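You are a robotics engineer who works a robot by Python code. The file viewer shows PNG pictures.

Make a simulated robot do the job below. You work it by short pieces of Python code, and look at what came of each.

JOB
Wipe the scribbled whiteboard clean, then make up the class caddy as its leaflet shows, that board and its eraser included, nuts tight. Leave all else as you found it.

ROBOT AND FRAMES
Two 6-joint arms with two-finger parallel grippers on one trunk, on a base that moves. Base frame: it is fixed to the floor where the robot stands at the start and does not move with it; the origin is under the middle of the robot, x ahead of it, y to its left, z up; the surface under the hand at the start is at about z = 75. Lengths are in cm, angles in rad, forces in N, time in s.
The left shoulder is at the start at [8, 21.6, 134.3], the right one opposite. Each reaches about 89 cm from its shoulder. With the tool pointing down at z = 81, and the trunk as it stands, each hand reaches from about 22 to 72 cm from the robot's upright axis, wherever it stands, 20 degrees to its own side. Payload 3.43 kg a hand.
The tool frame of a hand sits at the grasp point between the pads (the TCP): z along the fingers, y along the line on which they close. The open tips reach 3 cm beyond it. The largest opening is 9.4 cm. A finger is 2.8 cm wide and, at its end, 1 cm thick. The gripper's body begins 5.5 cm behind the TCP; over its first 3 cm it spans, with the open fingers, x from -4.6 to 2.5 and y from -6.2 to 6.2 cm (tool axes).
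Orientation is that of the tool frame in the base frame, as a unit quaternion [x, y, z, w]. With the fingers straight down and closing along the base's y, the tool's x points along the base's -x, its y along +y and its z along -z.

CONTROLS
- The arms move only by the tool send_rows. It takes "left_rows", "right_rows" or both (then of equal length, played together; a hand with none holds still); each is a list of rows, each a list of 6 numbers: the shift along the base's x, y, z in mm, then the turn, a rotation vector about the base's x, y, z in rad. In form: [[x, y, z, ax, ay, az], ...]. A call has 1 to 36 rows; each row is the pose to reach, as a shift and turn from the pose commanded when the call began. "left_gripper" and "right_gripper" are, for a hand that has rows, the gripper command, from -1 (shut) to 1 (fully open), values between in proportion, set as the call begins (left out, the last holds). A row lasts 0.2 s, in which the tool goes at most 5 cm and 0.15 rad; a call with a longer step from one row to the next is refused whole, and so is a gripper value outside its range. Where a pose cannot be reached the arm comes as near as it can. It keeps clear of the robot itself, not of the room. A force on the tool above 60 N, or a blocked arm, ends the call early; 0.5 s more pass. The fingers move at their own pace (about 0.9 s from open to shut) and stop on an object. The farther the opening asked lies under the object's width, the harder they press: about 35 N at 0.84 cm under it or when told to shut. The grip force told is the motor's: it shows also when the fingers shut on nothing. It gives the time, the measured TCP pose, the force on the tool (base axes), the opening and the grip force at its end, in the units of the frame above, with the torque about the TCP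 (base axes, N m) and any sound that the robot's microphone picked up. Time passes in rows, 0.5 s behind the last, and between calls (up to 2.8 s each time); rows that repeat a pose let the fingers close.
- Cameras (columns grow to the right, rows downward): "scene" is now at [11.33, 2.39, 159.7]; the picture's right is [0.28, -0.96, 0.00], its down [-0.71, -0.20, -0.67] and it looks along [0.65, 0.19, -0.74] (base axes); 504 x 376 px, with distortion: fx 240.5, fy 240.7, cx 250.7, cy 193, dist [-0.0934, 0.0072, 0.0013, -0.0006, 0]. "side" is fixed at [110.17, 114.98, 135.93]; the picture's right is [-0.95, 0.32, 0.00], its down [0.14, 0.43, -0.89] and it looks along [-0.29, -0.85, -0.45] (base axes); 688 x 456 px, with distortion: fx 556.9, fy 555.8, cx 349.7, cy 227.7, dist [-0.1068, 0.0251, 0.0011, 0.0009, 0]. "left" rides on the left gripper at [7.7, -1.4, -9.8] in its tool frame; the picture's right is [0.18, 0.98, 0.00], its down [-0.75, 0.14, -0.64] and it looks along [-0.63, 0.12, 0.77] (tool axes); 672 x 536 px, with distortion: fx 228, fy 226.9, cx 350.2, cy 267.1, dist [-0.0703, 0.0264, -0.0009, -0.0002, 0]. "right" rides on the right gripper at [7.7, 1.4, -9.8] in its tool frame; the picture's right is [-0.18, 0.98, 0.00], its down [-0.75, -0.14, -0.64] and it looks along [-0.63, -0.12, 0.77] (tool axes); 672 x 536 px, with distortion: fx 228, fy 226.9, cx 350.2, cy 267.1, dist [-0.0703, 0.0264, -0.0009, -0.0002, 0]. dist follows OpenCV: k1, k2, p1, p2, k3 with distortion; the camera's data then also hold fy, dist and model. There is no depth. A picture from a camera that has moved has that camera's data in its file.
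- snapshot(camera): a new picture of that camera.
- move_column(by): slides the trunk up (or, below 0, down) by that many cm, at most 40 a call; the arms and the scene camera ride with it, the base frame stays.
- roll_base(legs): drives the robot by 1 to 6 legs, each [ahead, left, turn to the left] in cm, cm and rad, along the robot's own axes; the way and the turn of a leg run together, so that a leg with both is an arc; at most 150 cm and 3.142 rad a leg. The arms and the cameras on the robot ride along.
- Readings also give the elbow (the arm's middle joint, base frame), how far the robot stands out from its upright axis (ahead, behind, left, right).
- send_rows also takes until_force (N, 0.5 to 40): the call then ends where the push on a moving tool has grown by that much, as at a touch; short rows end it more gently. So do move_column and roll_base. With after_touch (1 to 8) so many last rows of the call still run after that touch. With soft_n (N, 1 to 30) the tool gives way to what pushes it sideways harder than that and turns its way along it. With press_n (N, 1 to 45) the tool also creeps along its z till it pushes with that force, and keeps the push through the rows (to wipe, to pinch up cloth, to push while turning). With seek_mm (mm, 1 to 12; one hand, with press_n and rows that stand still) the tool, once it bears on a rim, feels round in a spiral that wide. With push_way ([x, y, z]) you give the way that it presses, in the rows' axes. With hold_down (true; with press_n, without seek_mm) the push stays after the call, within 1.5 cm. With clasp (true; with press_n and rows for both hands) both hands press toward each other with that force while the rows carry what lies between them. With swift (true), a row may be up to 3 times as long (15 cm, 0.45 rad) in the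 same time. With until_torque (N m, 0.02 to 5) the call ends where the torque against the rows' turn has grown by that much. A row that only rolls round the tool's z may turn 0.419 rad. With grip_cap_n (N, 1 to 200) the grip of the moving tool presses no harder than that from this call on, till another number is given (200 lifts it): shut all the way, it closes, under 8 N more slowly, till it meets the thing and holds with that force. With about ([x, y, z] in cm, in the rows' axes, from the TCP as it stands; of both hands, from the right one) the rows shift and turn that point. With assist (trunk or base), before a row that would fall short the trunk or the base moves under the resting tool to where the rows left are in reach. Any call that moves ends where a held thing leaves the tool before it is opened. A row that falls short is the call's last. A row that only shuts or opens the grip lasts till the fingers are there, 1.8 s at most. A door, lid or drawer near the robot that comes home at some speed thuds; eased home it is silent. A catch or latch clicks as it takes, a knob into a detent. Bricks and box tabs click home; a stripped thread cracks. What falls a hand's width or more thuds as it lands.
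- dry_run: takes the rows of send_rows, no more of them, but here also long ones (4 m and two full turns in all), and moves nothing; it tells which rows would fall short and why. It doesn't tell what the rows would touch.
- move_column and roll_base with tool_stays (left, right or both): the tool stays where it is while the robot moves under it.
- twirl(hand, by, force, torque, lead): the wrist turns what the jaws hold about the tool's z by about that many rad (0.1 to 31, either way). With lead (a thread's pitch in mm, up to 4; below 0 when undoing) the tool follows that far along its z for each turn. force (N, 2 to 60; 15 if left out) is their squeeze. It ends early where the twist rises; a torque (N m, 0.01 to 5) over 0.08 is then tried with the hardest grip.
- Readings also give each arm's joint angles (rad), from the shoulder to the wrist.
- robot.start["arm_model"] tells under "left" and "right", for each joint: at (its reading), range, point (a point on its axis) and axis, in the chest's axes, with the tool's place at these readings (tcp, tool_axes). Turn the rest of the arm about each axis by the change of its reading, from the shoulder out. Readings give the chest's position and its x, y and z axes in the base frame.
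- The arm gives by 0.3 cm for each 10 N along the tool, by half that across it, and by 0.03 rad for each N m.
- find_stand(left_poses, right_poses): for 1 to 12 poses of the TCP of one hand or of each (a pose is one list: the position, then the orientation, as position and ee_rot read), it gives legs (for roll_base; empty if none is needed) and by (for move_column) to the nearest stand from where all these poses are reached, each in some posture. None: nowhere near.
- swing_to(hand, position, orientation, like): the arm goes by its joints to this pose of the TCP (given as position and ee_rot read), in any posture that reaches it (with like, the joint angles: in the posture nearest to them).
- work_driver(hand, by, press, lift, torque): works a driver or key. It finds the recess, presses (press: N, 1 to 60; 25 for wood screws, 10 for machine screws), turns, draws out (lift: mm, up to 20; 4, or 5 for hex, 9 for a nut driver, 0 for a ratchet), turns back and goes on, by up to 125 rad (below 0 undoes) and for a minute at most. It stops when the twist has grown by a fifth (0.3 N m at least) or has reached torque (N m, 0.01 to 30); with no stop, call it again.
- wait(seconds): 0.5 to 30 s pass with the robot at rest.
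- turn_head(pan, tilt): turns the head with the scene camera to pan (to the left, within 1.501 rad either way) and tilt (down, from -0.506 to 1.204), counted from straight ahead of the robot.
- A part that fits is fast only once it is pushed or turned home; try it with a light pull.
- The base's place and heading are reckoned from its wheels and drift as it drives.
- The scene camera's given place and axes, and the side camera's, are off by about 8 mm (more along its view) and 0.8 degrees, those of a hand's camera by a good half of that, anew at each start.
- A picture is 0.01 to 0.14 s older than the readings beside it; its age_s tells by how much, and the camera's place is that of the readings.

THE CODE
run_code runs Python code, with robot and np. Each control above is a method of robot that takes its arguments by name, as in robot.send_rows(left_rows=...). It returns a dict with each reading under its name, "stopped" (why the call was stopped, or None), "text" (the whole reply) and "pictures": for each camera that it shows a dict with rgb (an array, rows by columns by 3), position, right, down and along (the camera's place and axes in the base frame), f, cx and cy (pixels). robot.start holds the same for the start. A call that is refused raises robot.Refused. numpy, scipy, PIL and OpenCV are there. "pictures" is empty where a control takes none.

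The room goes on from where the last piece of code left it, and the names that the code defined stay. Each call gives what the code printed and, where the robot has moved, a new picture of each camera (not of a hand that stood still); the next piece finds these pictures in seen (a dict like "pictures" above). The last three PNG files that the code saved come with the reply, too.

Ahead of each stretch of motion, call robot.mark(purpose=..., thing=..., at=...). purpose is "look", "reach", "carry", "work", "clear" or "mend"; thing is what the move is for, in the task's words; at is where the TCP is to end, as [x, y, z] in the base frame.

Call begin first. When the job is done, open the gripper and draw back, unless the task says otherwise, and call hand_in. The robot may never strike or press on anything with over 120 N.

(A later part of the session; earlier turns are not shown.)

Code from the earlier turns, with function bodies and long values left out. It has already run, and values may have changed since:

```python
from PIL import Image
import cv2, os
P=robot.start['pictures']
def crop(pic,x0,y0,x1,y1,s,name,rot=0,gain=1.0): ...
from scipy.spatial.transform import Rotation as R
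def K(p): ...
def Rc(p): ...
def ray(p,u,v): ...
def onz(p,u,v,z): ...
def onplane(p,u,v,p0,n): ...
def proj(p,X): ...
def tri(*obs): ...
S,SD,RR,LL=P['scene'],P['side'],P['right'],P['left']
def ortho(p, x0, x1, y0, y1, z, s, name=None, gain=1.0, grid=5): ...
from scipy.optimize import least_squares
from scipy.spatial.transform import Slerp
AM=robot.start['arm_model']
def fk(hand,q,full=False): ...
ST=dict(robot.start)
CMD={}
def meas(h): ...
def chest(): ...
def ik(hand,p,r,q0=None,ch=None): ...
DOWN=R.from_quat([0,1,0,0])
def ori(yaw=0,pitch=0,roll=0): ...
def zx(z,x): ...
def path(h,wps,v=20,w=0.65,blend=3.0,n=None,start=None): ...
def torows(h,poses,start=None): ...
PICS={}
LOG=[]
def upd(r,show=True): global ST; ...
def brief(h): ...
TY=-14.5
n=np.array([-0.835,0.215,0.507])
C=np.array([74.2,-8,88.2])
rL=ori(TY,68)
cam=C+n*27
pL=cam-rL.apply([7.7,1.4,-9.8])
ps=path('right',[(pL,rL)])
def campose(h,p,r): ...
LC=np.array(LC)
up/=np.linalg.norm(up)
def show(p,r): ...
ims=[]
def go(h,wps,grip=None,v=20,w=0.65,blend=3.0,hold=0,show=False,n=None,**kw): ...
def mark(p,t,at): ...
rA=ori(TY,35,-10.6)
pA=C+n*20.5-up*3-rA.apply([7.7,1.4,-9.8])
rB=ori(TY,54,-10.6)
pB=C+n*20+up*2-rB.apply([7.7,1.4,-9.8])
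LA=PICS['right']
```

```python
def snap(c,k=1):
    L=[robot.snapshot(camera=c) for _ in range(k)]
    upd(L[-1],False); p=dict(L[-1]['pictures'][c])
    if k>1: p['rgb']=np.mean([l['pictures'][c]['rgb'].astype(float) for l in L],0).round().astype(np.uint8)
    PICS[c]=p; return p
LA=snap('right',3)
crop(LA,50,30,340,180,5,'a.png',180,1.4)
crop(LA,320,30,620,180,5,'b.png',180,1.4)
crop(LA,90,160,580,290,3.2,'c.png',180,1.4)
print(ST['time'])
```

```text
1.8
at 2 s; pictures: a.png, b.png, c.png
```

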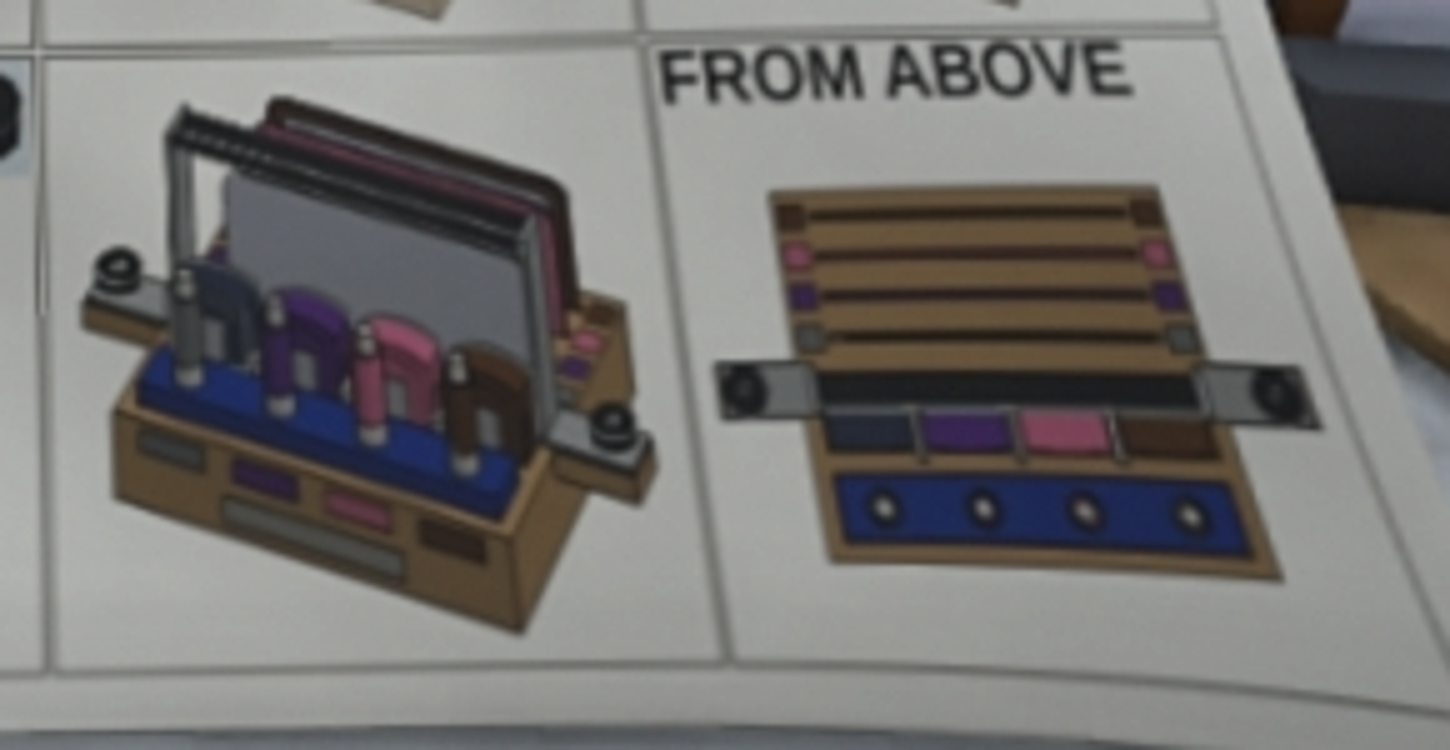

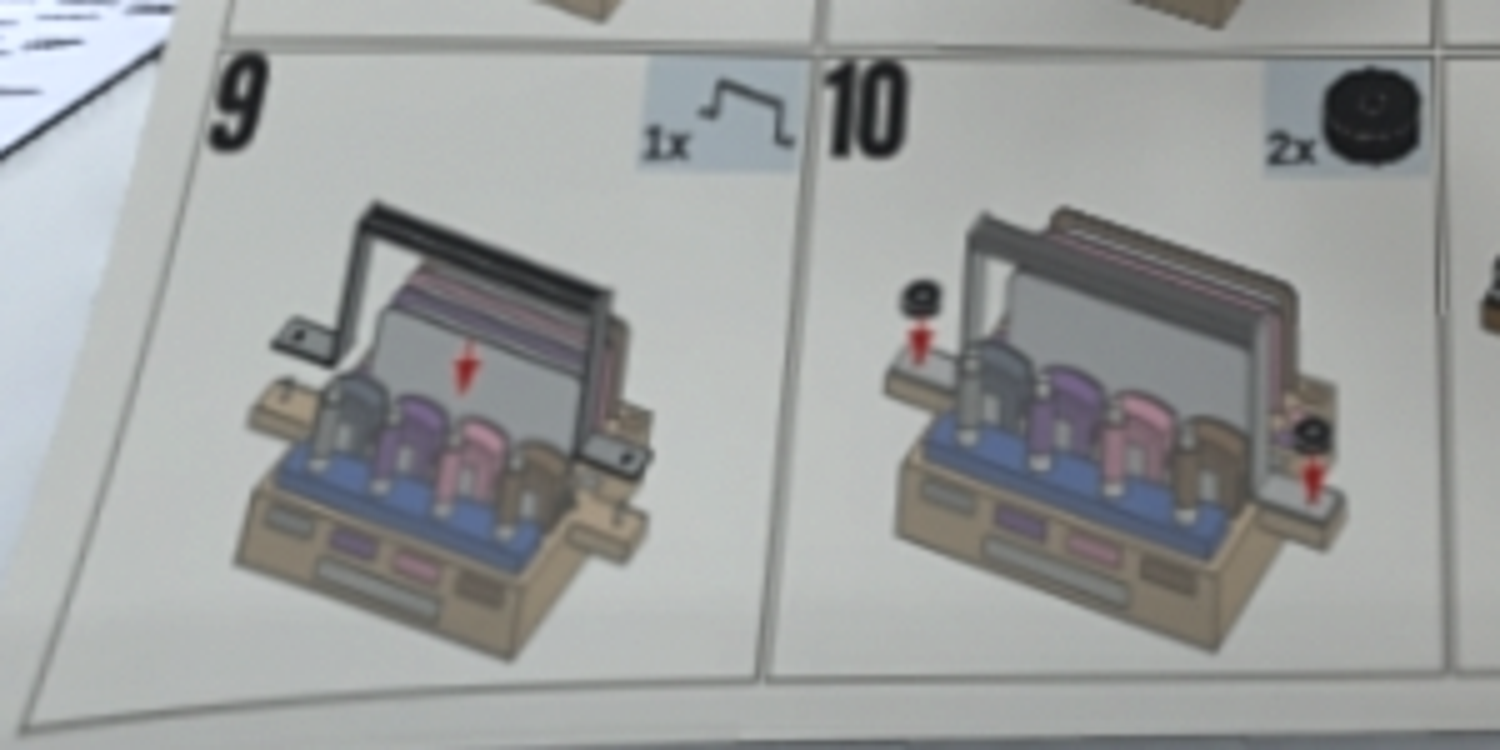

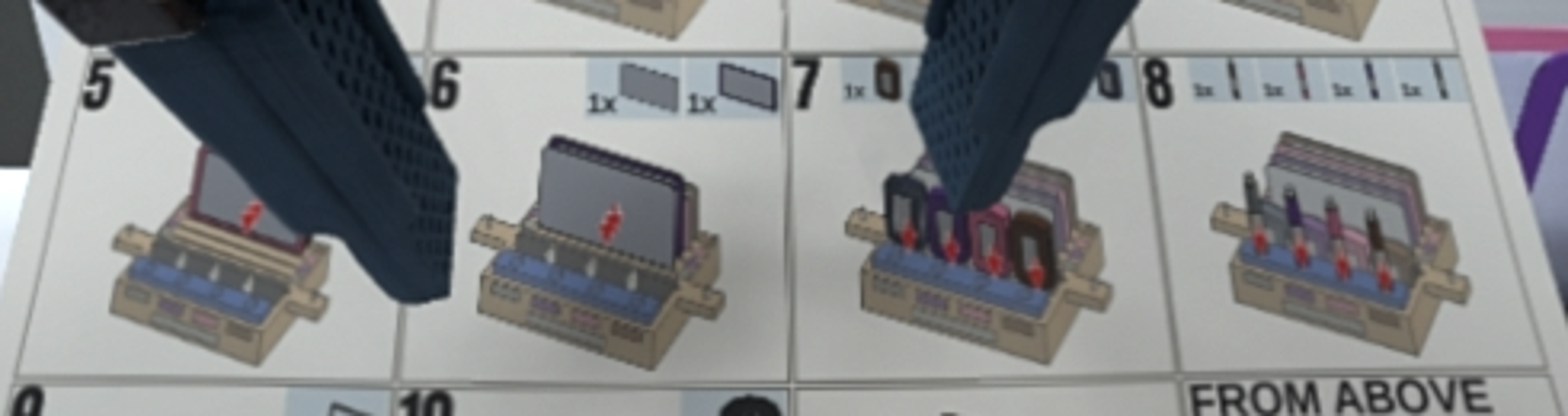

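```python
mark('look','leaflet',pB)
go('right',[(pB,rB)]); LB=snap('right',3)
crop(LB,60,0,350,250,4.6,'a.png',180,1.4)
crop(LB,320,0,640,250,4.6,'b.png',180,1.4)
```

```text
right p [ 70.6   -7.15 100.75] F [0.5, 0.0, 0.3] T [0.02, -0.03, 0.0] w 9.4 g 0.2 q [-0.379, 0.464, 0.0, 1.52, -0.532, -1.203, 0.431] stop None
  | right joints allow a turn about the tool's z of: [2.443, -3.316]
at 3 s; pictures: scene, right, side, a.png, b.png
```

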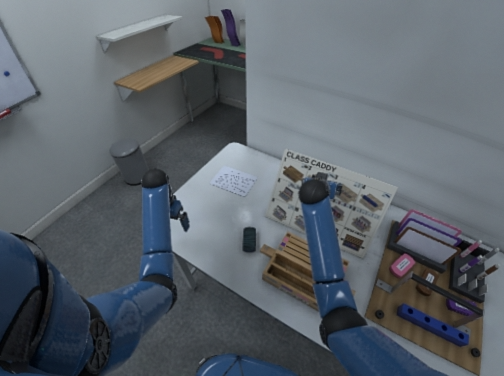

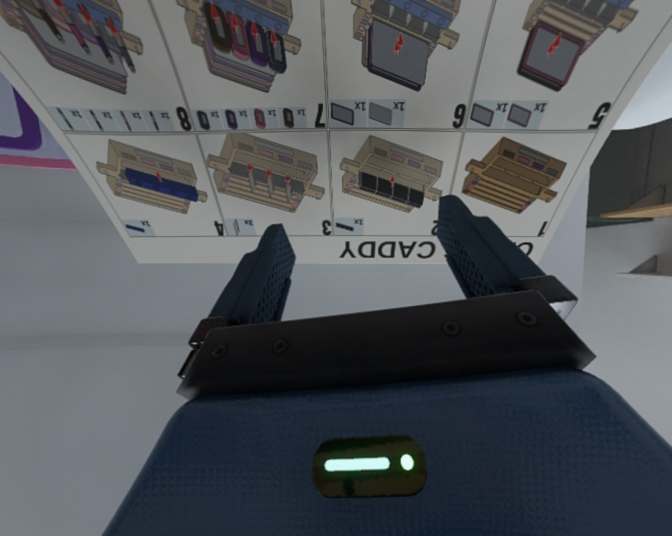

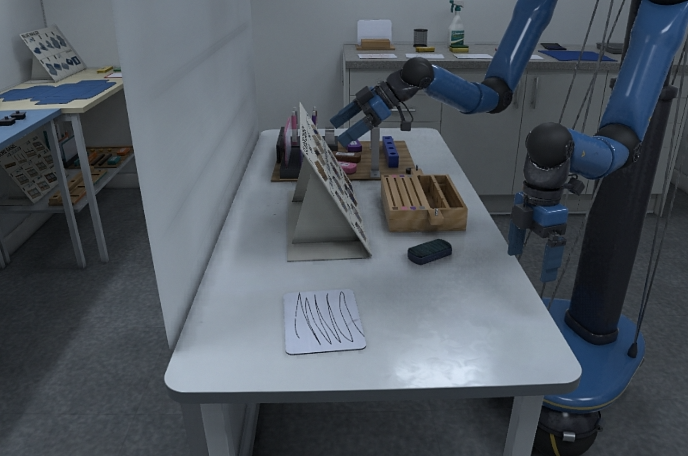

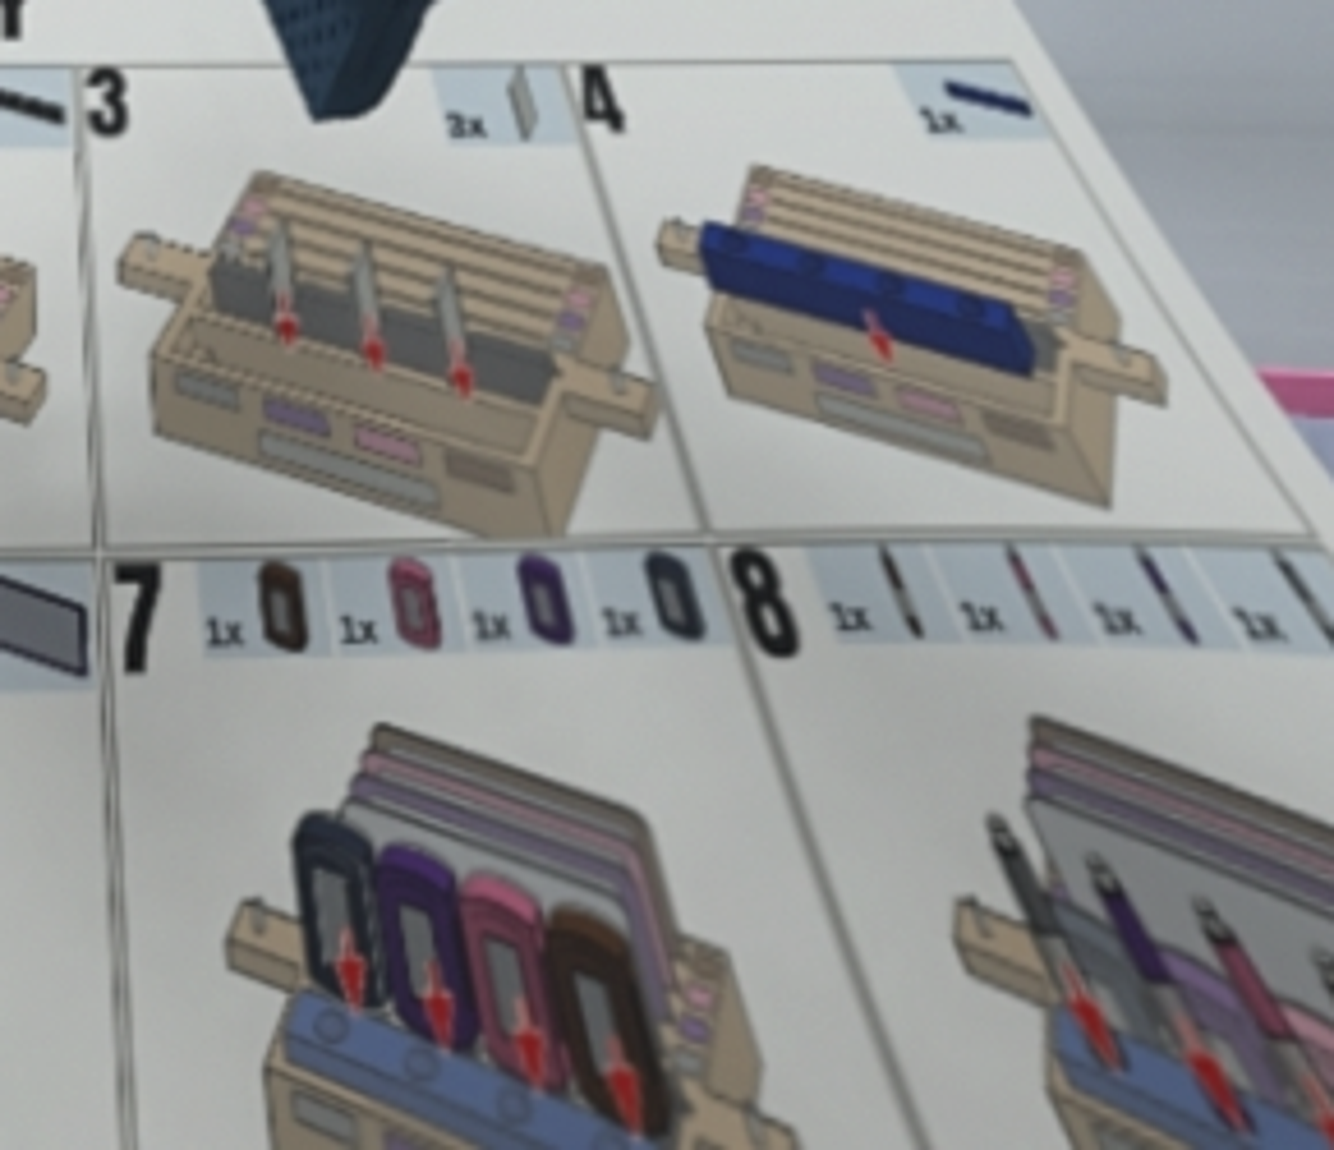

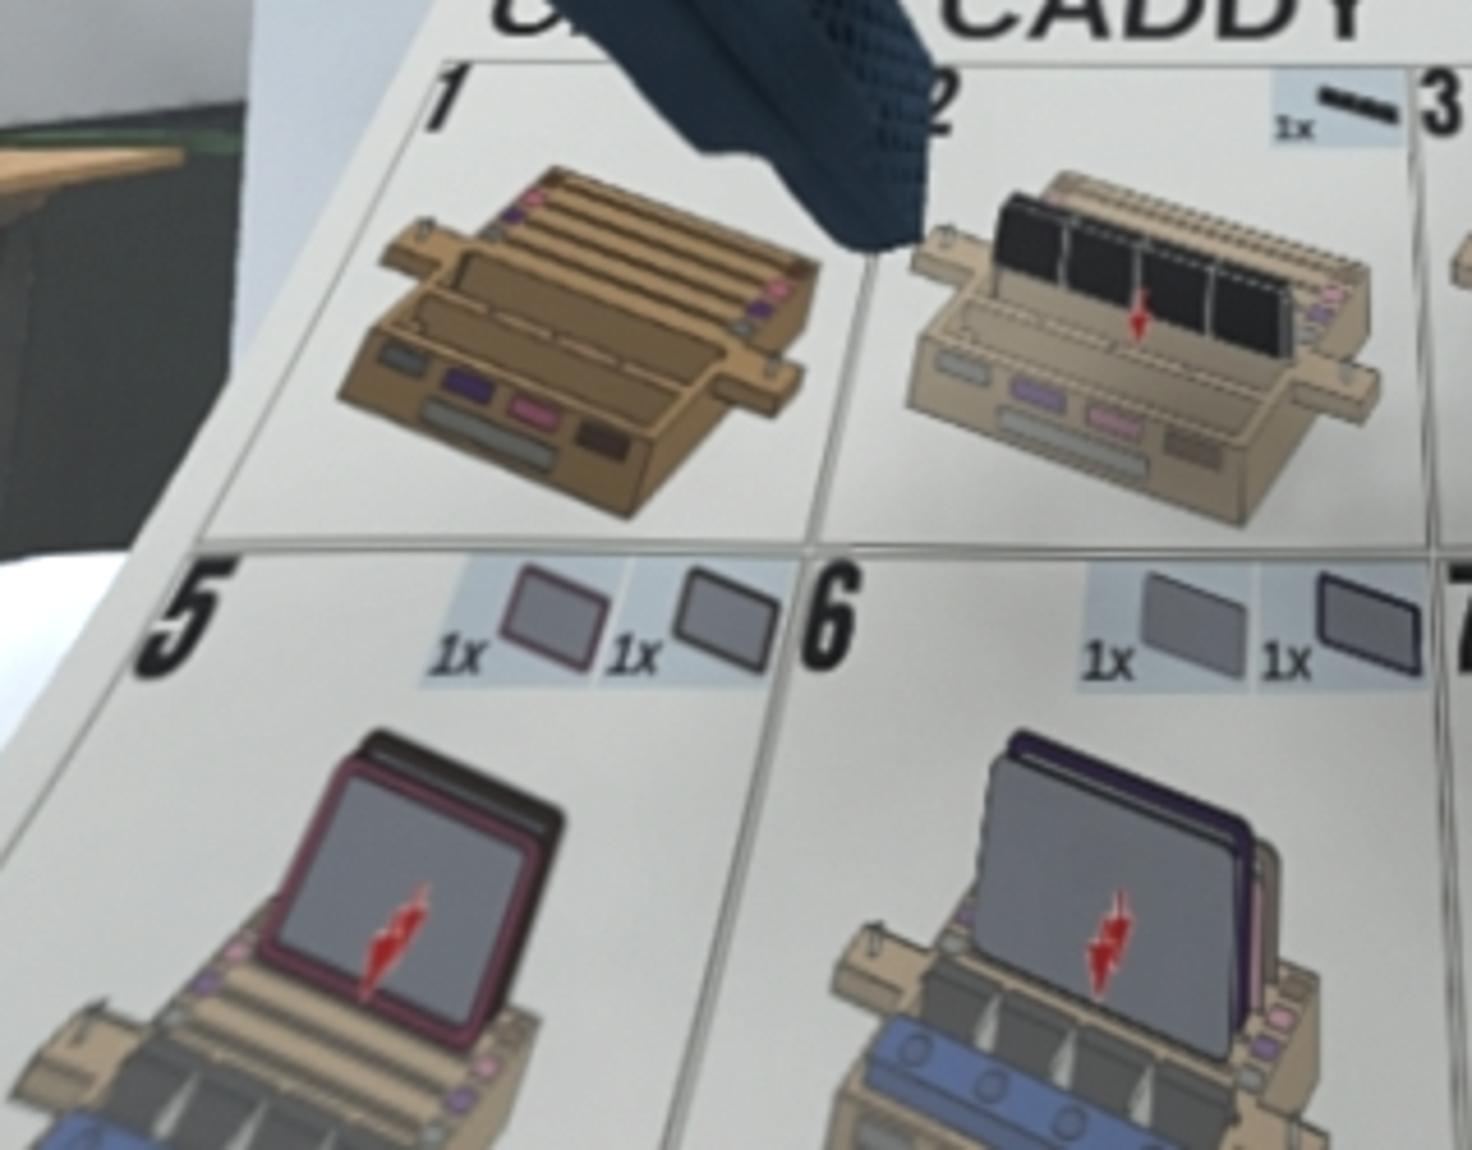

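```python
SD=snap('side',2)
crop(SD,470,0,688,456,3,'a.png',0,1.8)
for nm,(u,v) in dict(colL=(567,322),colR=(620,335),colL2=(590,200),colR2=(637,200),colL3=(610,100),colR3=(660,100),rod=(634,352),rodL=(545,290),rodL2=(575,200)).items():
    print(nm,onplane(SD,u,v,[0,0,0],[0,1,0]))
mark('look','parts tray',ST['right_position'])
upd(robot.turn_head(pan=-0.62,tilt=0.95),False)
S1=snap('scene',2)
crop(S1,120,60,420,320,4.5,'b.png',0,1.4)
```

```text
colL [-3.19 -0.   28.41]
colR [-29.01   0.    16.31]
colL2 [-1.92  0.   72.04]
colR2 [-20.61  -0.    69.5 ]
colL3 [ -2.07  -0.   101.39]
colR3 [-20.52   0.   100.34]
rod [-38.75   0.     5.92]
rodL [ 8.43  0.   43.33]
rodL2 [ 3.66  0.   72.8 ]
at 5 s; pictures: scene, side, a.png, b.png
```

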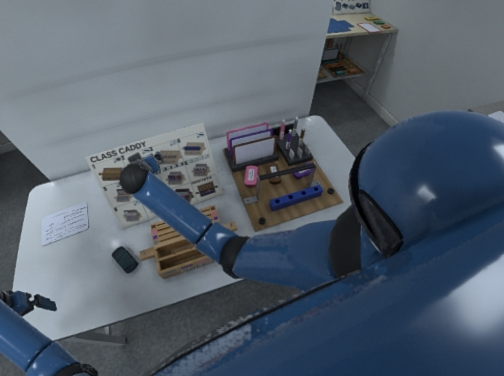

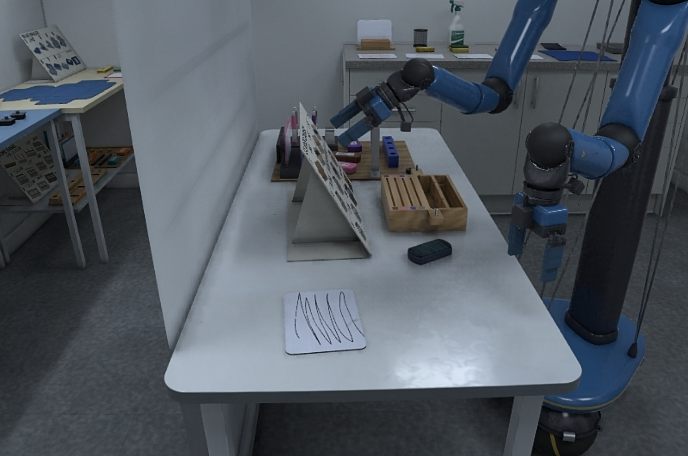

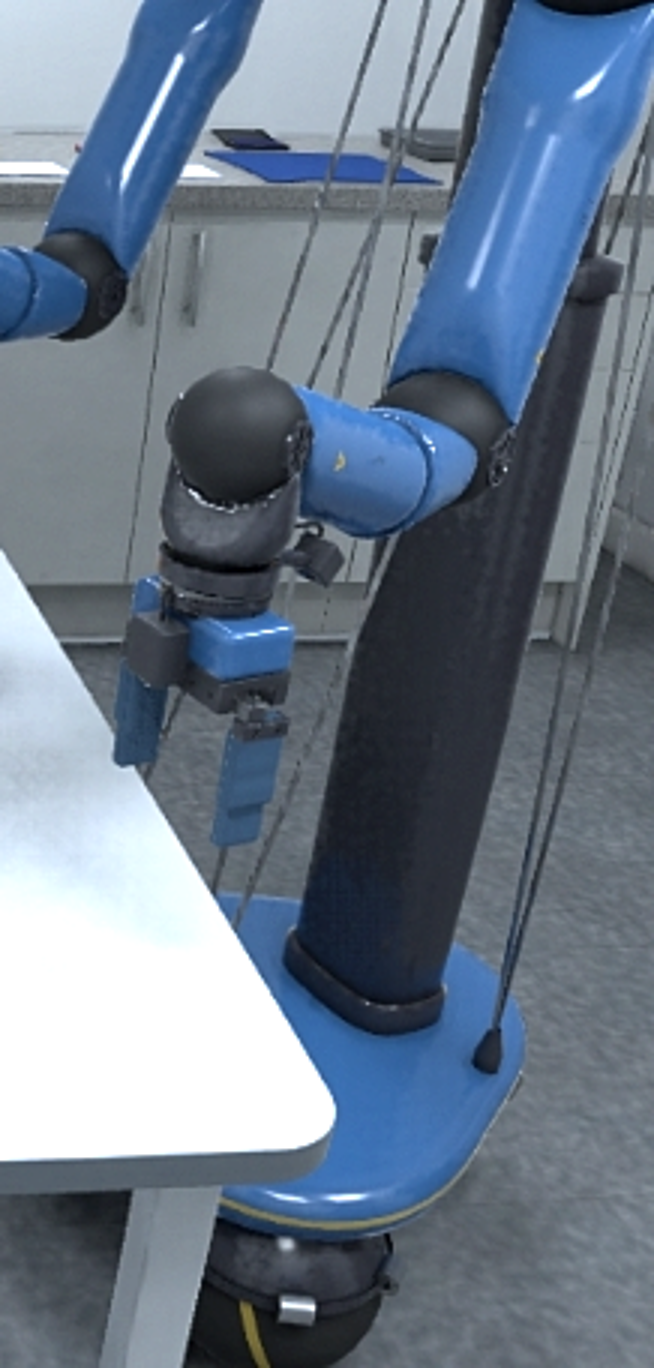

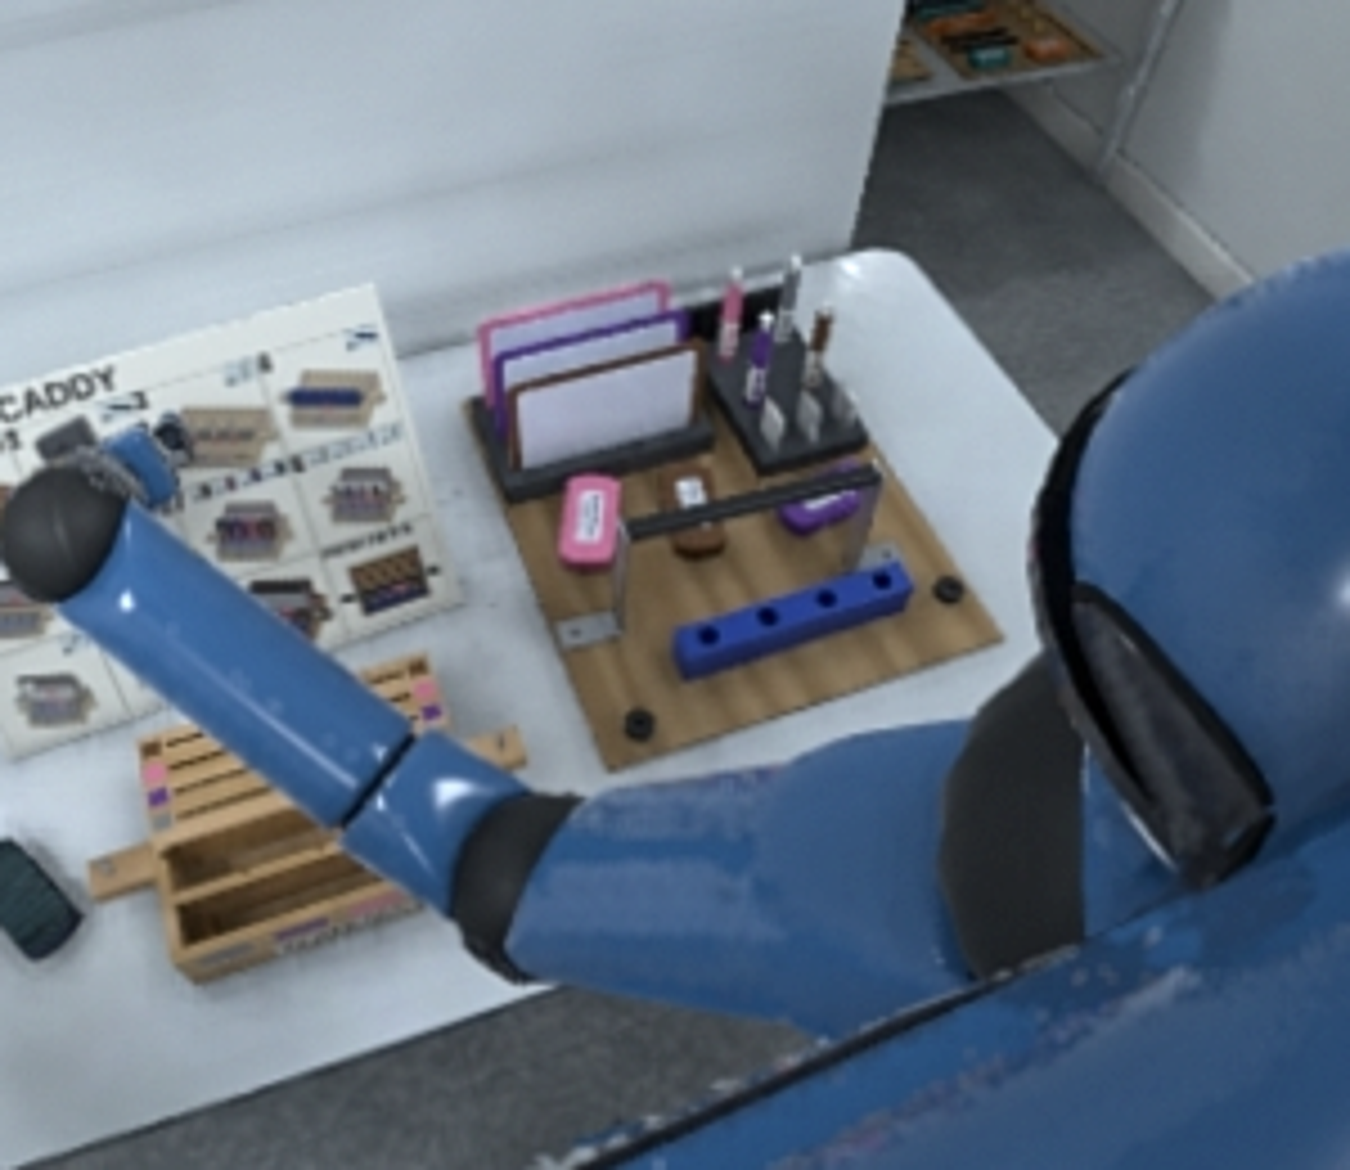

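```python
def orthoT(p,u0,u1,v0,v1,z,s,name=None,gain=1.0,grid=5,yaw=None,org=(0,0)):
    Q=R.from_euler('z',-(TY if yaw is None else yaw),degrees=True); d=dict(p)
    d['position']=Q.apply(np.array(p['position'])-np.r_[org,0])
    for k in('right','down','along'): d[k]=Q.apply(np.array(p[k]))
    return ortho(d,u0,u1,v0,v1,z,s,name,gain,grid)
def W(u,v,z): return R.from_euler('z',TY,degrees=True).apply([u,v,z])
def UV(p): return R.from_euler('z',-TY,degrees=True).apply(p)
orthoT(S1,25,105,-80,80,75.5,9,'a.png',1.4)
ortho(SD,-50,50,-50,70,23,8,'b.png',1.8,10)
print('leg foot',UV(onz(S,192,288,0)),'leg top',UV(onplane(SD,528,402,W(0,68,0),W(0,1,0))))
print(UV(onz(S1,124,341,0)))
crop(S1,0,180,200,376,5,'c.png',0,1.6)
```

```text
leg foot [41.91 69.37  0.  ] leg top [40.7  68.   63.89]
[43.39 65.14  0.  ]
at 5 s; pictures: a.png, b.png, c.png
```

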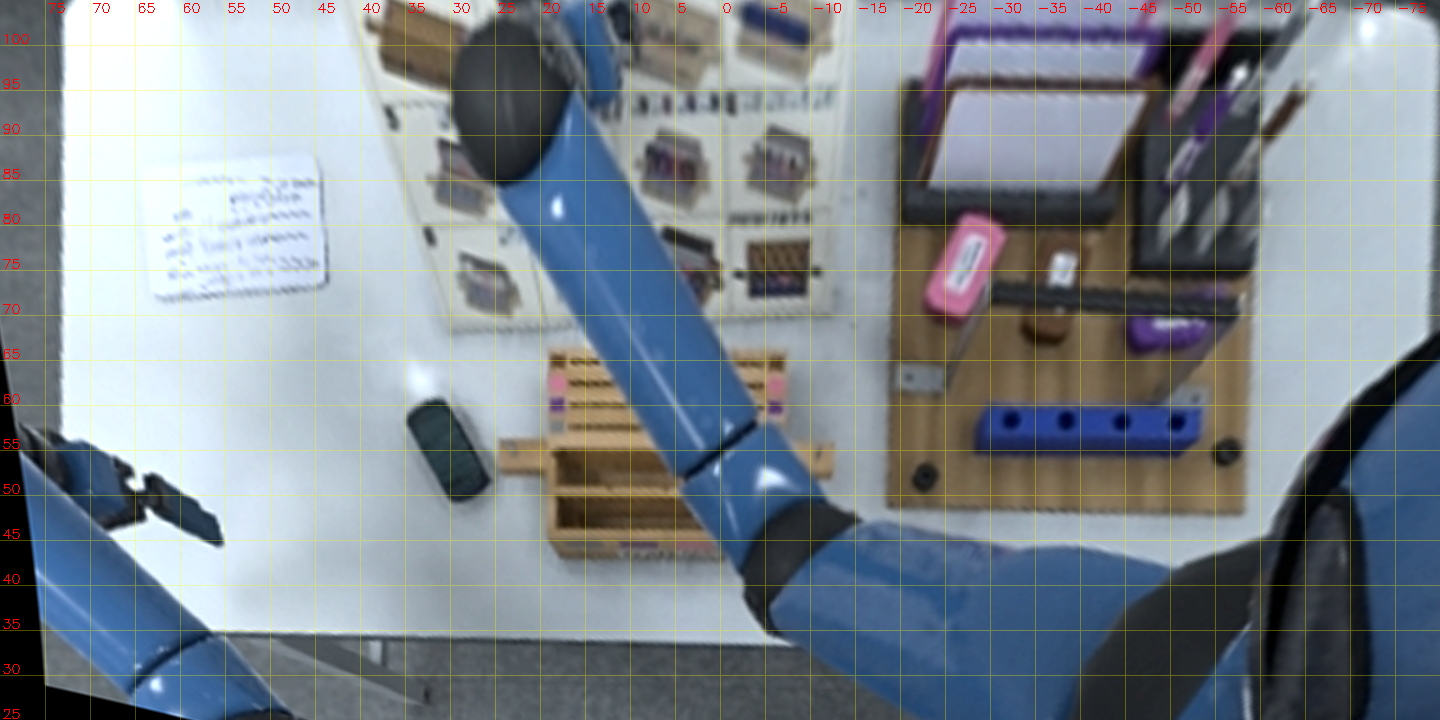

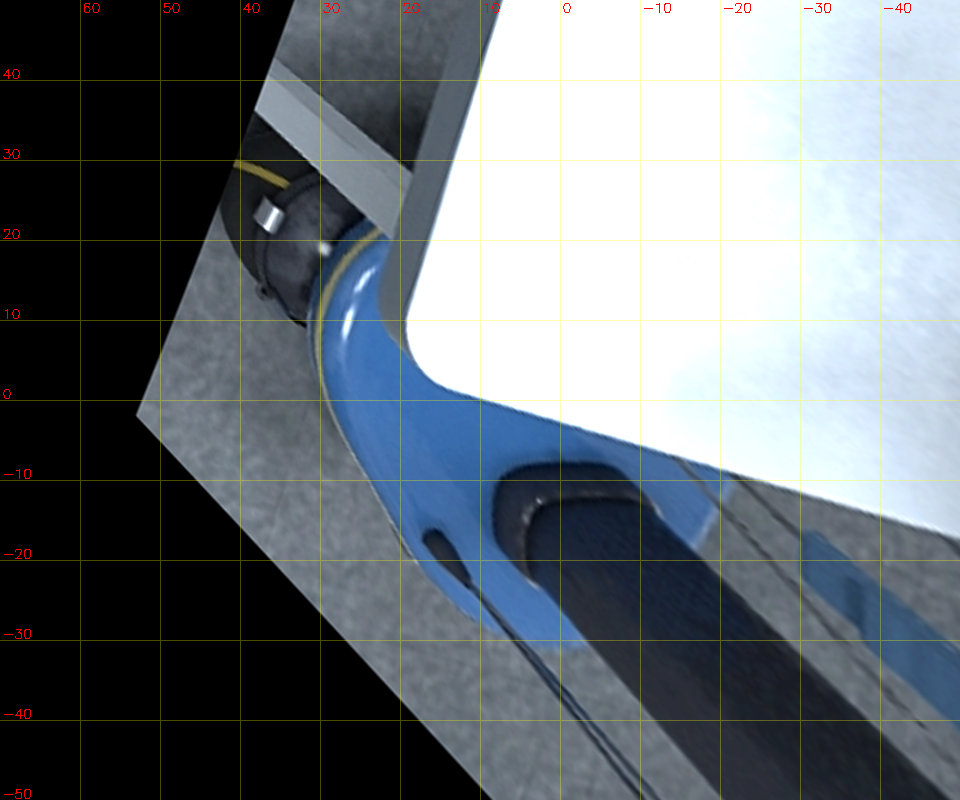

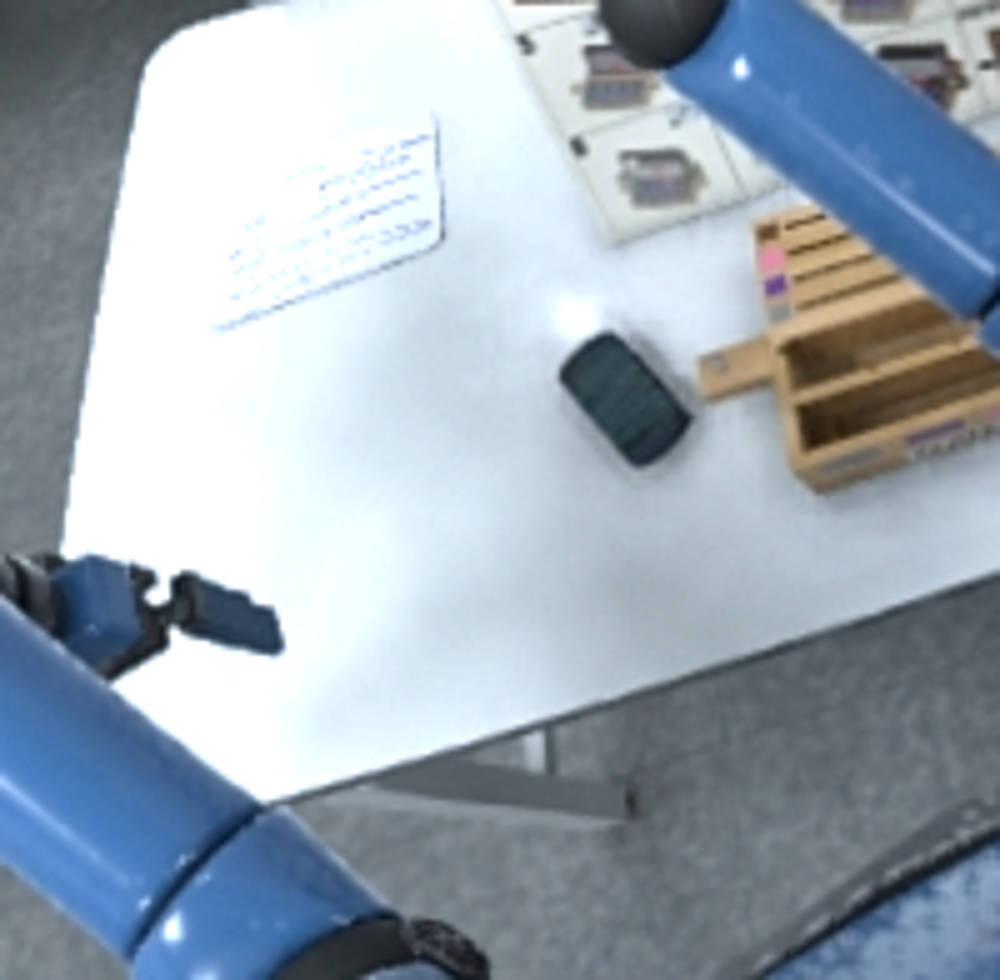

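```python
def chest_at(u,v,hd,dz=0):
    return W(u,v,134.25+dz),R.from_euler('z',TY+hd,degrees=True).as_matrix()
def O(yaw=0,pitch=0,roll=0): return ori(TY+yaw,pitch,roll)
def ZX(z,x): return zx(W(*z),W(*x))
ch=chest_at(4,44,0)
qL=AM['left']['at']; qR=AM['right']['at']
def test(h,p,r,ch,q0=None,nm=''):
    q,e=ik(h,p,r,q0 if q0 is not None else AM[h]['at'],ch); t,A,pts=fk(h,q,True)
    print(nm,h,'err %.2f'%e,q,'elbow',UV(ch[0]+ch[1]@pts[3]),'wrist',UV(ch[0]+ch[1]@pts[5])); return q
test('left',W(55,32,78.5),O(27),ch,nm='pick eraser')
test('left',W(55,32,88),O(27),ch,nm='above eraser')
q=test('left',W(47,45,95),ZX((0,-1,0),(-1,0,0)),ch,[0,0,0,1.5,1.5,-1.5,0],nm='handover')
q=test('right',W(44,39,95),ZX((0,1,0),(-1,0,0)),ch,[0,0,0,1.5,-1.5,-1.5,0],nm='handover')
q=test('right',W(44,39,95),ZX((0,1,0),(-1,0,0)),ch,[0,0,0,1.5,1.5,-1.5,0],nm='handover')
test('left',W(76,55,78),O(0,30),ch,nm='drag')
test('right',W(51,58,79),O(0),ch,nm='wipe')
test('left',W(32,62,75.2),O(0,90,90),ch,[0,-.5,0,1,0,1,1.5],nm='edge')
test('left',W(32,62,75.2),O(0,90,-90),ch,[0,-.5,0,1,0,1,-1.5],nm='edge')
print(UV(CMD['right'][0]),UV(CMD['left'][0]))
```

```text
pick eraser left err 0.00 [-0.66  0.6   0.    0.85  0.   -1.45  1.13] elbow [ 30.48  51.12 106.41] wrist [55. 32. 99.]
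above eraser left err 0.00 [-0.66  0.57  0.    1.2   0.   -1.77  1.13] elbow [ 29.88  51.58 105.79] wrist [ 55.   32.  108.5]
handover left err 0.00 [-0.   -0.01  0.    1.61  1.57 -1.57  0.02] elbow [15.17 65.54 97.98] wrist [47.  65.5 95. ]
handover right err 0.00 [ 0.12 -0.09  0.    1.69  1.57 -1.69  0.03] elbow [12.4  22.37 97.84] wrist [44.  18.5 95. ]
handover right err 0.00 [ 0.12 -0.09  0.    1.69  1.57 -1.69  0.03] elbow [12.4  22.37 97.84] wrist [44.  18.5 95. ]
drag left err 0.00 [-0.19  0.67  0.    0.62 -0.14 -0.78  0.27] elbow [ 36.8   60.68 108.07] wrist [65.75 55.   95.75]
wipe right err 0.00 [-0.74  0.52  0.    1.    0.   -1.52  0.74] elbow [ 27.69  36.76 104.69] wrist [51.  58.  99.5]
edge left err 0.00 [ 1.44 -0.65  0.    1.27 -1.46  1.49 -0.96] elbow [  9.42  46.73 103.19] wrist [11.5  62.01 75.19]
edge left err 0.00 [-1.7  -0.53  0.    1.27  1.67  1.66  0.83] elbow [ 13.97  80.53 101.13] wrist [11.5 62.  75.2]
[ 70.14  10.94 100.63] [38.76 53.33 88.36]
at 5 s; pictures: none, as the robot has not moved
```

```python
def base(): return np.array(ST['robot x, y, heading'],float)
def leg_to(xy,hd):
    b=base(); th=hd-b[2]; d=R.from_euler('z',-b[2]).apply(np.r_[np.array(xy[:2])-b[:2],0])[:2]
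    V=np.eye(2) if abs(th)<1e-6 else np.array([[np.sin(th)/th,-(1-np.cos(th))/th],[(1-np.cos(th))/th,np.sin(th)/th]])
    a=np.linalg.solve(V,d); return [float(a[0]),float(a[1]),float(th)]
def resync():
    for h in('left','right'): CMD[h]=meas(h)
def dry(h,wps,**k):
    ps=path(h,wps,**k); idx=np.unique(np.linspace(0,len(ps)-1,min(36,len(ps))).round().astype(int))
    t=robot.dry_run(**{h+'_rows':torows(h,[ps[i] for i in idx])})['text']; print('dry',h,len(ps),t); return t.startswith('every row')
wp=[(np.array([40,-13,95.]),zx((0,1,0),(-1,0,0)))]
if dry('right',wp):
    mark('reach','eraser (to take it from the left hand)',wp[0][0])
    go('right',wp)
    lg=leg_to(W(4,44,0),np.radians(TY)); print(lg)
    mark('reach','eraser',W(43,86,88))
    upd(robot.roll_base(legs=[lg])); resync()
    upd(robot.turn_head(pan=0.0,tilt=0.95),False)
```

```text
dry right 18 every row is in reach
right p [ 39.94 -13.11  95.15] F [0.6, 0.6, 0.4] T [0.0, -0.02, -0.05] w 9.4 g 0.0 q [0.363, -0.038, 0.0, 1.635, 1.581, -1.93, 0.031] stop None
  | right joints allow a turn about the tool's z of: [2.967, -2.967]
[9.743467585710167, 43.226595311704, -0.2540727415391778]
time: 11.6
left_position: [73.9, 69.0, 88.65]
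left_ee_rot: [0.125, 0.992, 0.0, 0.001]
left_wrist_force: [0.3, 0.5, -0.4]
left_torque: [0.01, 0.0, 0.0]
left_gripper_width: 9.39
left_grip_force: 0.1
left_joint angles: [0.445, 0.365, 0.0, 1.548, 0.0, -1.915, -0.445]
left_elbow: [43.65, 63.05, 101.55]
right_position: [49.63, 18.2, 95.1]
right_ee_rot: [0.091, 0.701, 0.701, 0.089]
right_wrist_force: [0.9, -0.2, -0.5]
right_torque: [-0.01, 0.03, 0.02]
right_gripper_width: 9.4
right_grip_force: 0.0
right_joint angles: [0.361, -0.038, 0.0, 1.637, 1.58, -1.93, 0.03]
right_elbow: [18.55, 17.07, 98.0]
trunk travel left (down, up): [-67.5, 16.5]
robot x, y, heading: [14.28, 41.06, -0.257]
stands out: [55.9, 37.5, 48.1, 38.2]
chest position: [14.26, 40.84, 134.28]
chest axes: [[0.9686, -0.2485, 0.0004], [0.2485, 0.9686, 0.0018], [-0.0008, -0.0016, 1.0]]
head pan, tilt: [-0.621, 0.948]
at 13 s; pictures: scene, right, left, side
```

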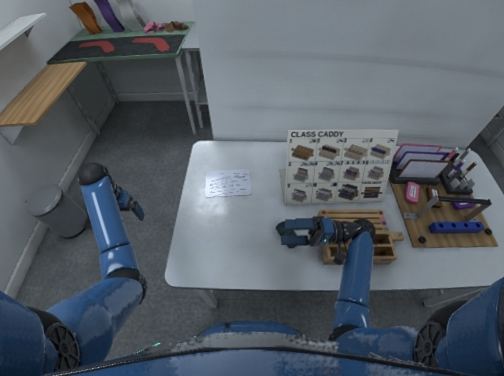

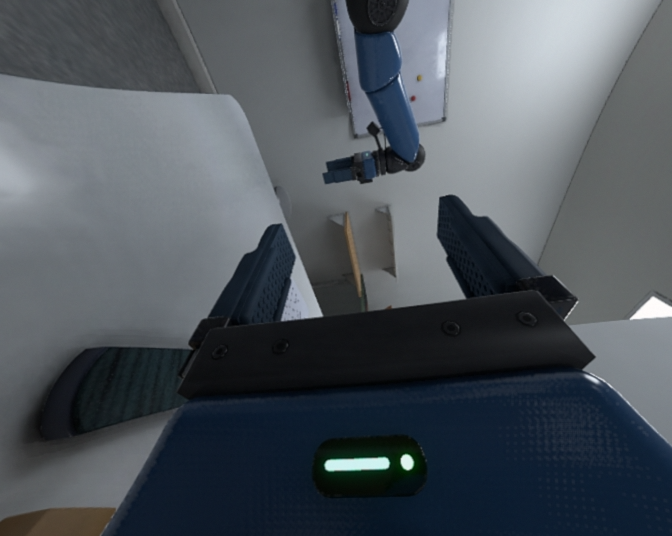

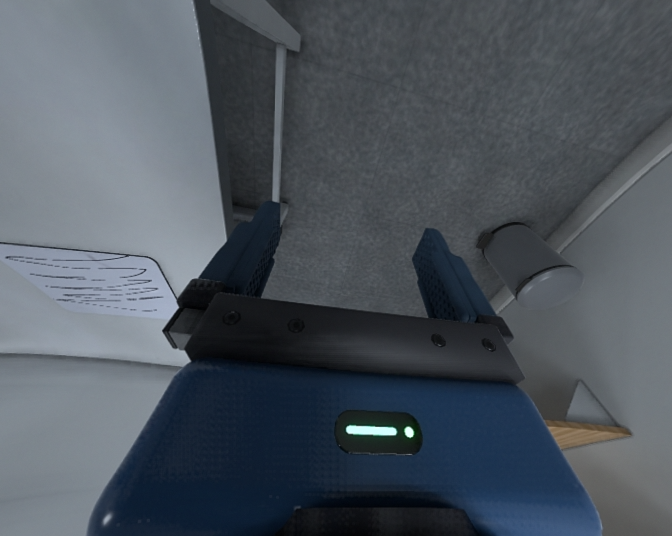

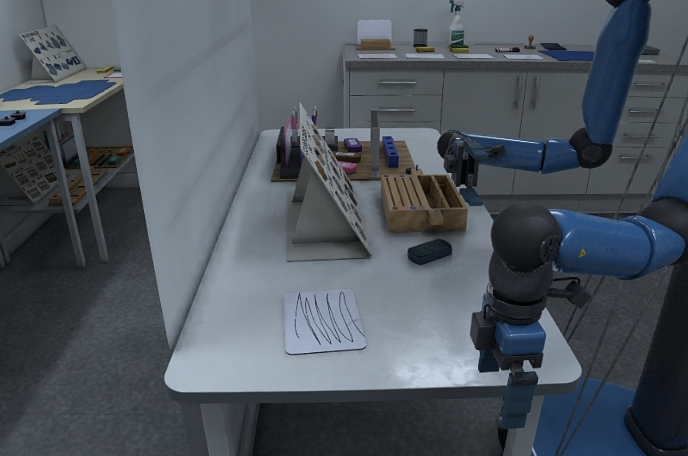

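```python
def go2(wl,wr,gl=None,gr=None,v=20,w=0.65,blend=3.0,hold=0,**kw):
    N=max(len(path('left',wl,v,w,blend)),len(path('right',wr,v,w,blend)))
    pl=path('left',wl,v,w,blend,N); pr=path('right',wr,v,w,blend,N); pl+=[pl[-1]]*hold; pr+=[pr[-1]]*hold
    first=True
    while pl:
        a,pl=pl[:36],pl[36:]; b,pr=pr[:36],pr[36:]
        k=dict(left_rows=torows('left',a),right_rows=torows('right',b))
        if first and gl is not None: k['left_gripper']=float(gl)
        if first and gr is not None: k['right_gripper']=float(gr)
        r=upd(robot.send_rows(**k,**kw),False); first=False
        for h,x in(('left',a),('right',b)):
            m=meas(h)
            if r['stopped'] or np.linalg.norm(m[0]-x[-1][0])>1: CMD[h]=m; print('NOTE',h,r['text'])
            else: CMD[h]=x[-1]
        if r['stopped']: break
    brief('left'); brief('right'); return r
def G(wd): return float(np.clip(wd/9.4*2-1,-1,1))
S2=snap('scene',2)
wl=[(W(53,33,90),O(27))]; wr=[(W(43,13,95),ZX((0,1,0),(-1,0,0)))]
if dry('left',wl) and dry('right',wr):
    mark('reach','eraser',wl[0][0])
    go2(wl,wr,gl=G(7.5))
    L1=snap('left',2)
    orthoT(L1,40,70,15,45,77.3,35,'a.png',1.5,1)
orthoT(S2,25,105,-80,80,75.5,9,'b.png',1.3)
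```

```text
dry left 16 every row is in reach
dry right 7 right hand would fall short: row 3, 4, 5, 6, 7 (row 3: joint 5 at its end (1 is at the shoulder); short by 3.7 cm and 0.0 rad; the last pose is in reach with the trunk moved by -35.0 cm; with assist the robot looks for a place from which the rows are in reach)
at 13 s; pictures: scene, side, b.png
```

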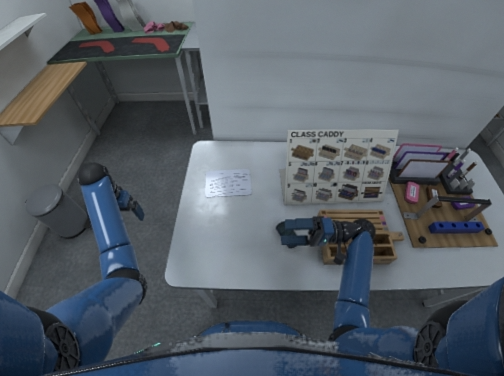

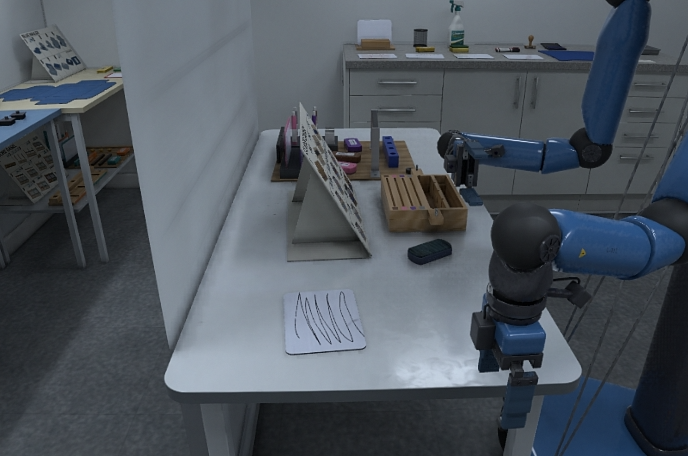

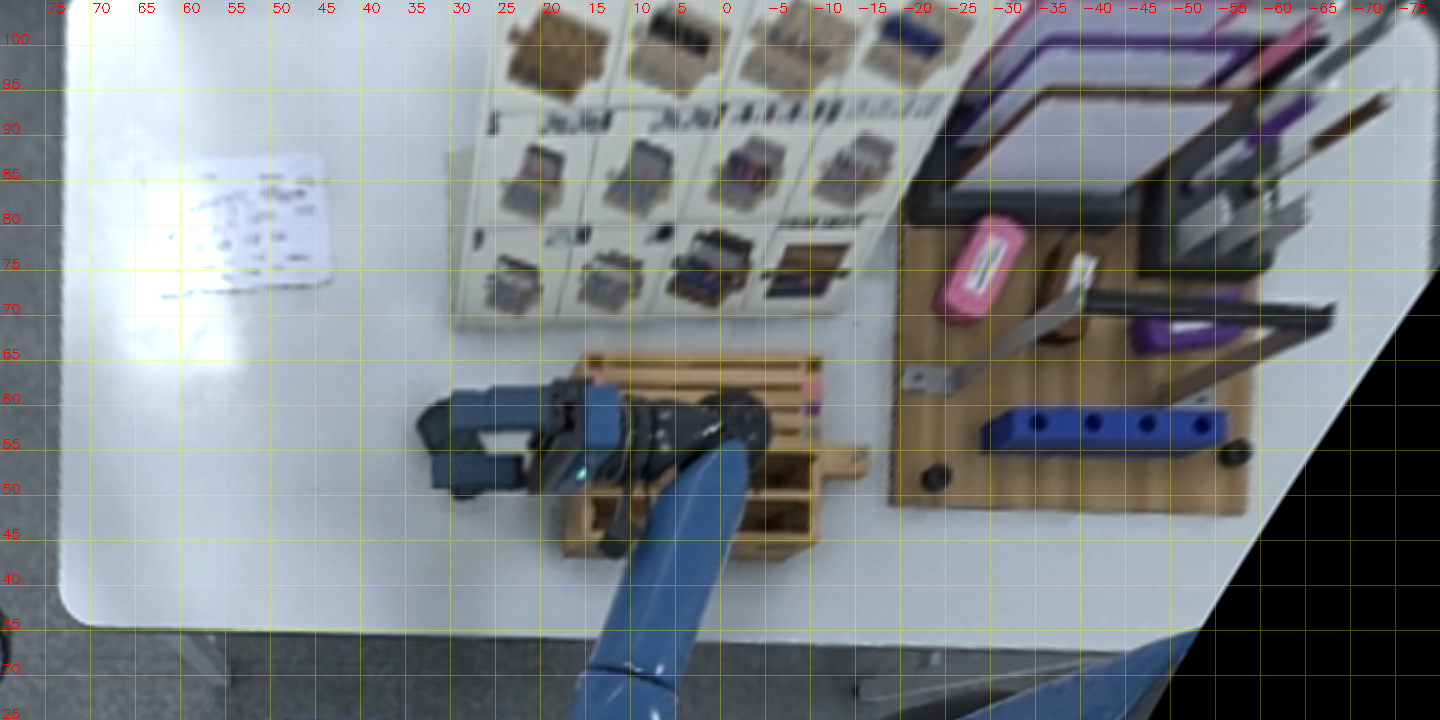

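```python
a=np.radians(56)
wr=[(W(43.4,14.3,95),ZX((np.cos(a),np.sin(a),0),(-1,0,0)))]
if dry('right',wr):
    mark('reach','eraser',wl[0][0])
    go2(wl,wr,gl=G(7.5))
    L1=snap('left',2)
    orthoT(L1,40,70,15,45,77.3,35,'a.png',1.5,1)
```

```text
dry right 7 every row is in reach
left p [59.62 18.66 89.82] F [-0.2, 0.8, 0.1] T [-0.01, -0.02, 0.04] w 7.51 g 0.1 q [-0.654, 0.511, 0.0, 1.358, 0.003, -1.869, 1.127] stop None
right p [45.81  3.03 94.92] F [0.5, 0.3, -0.6] T [-0.04, -0.01, -0.03] w 9.4 g 0.0 q [0.874, -0.105, 0.0, 1.7, 1.576, -1.852, 0.023] stop None
at 17 s; pictures: scene, right, left, side, a.png
```

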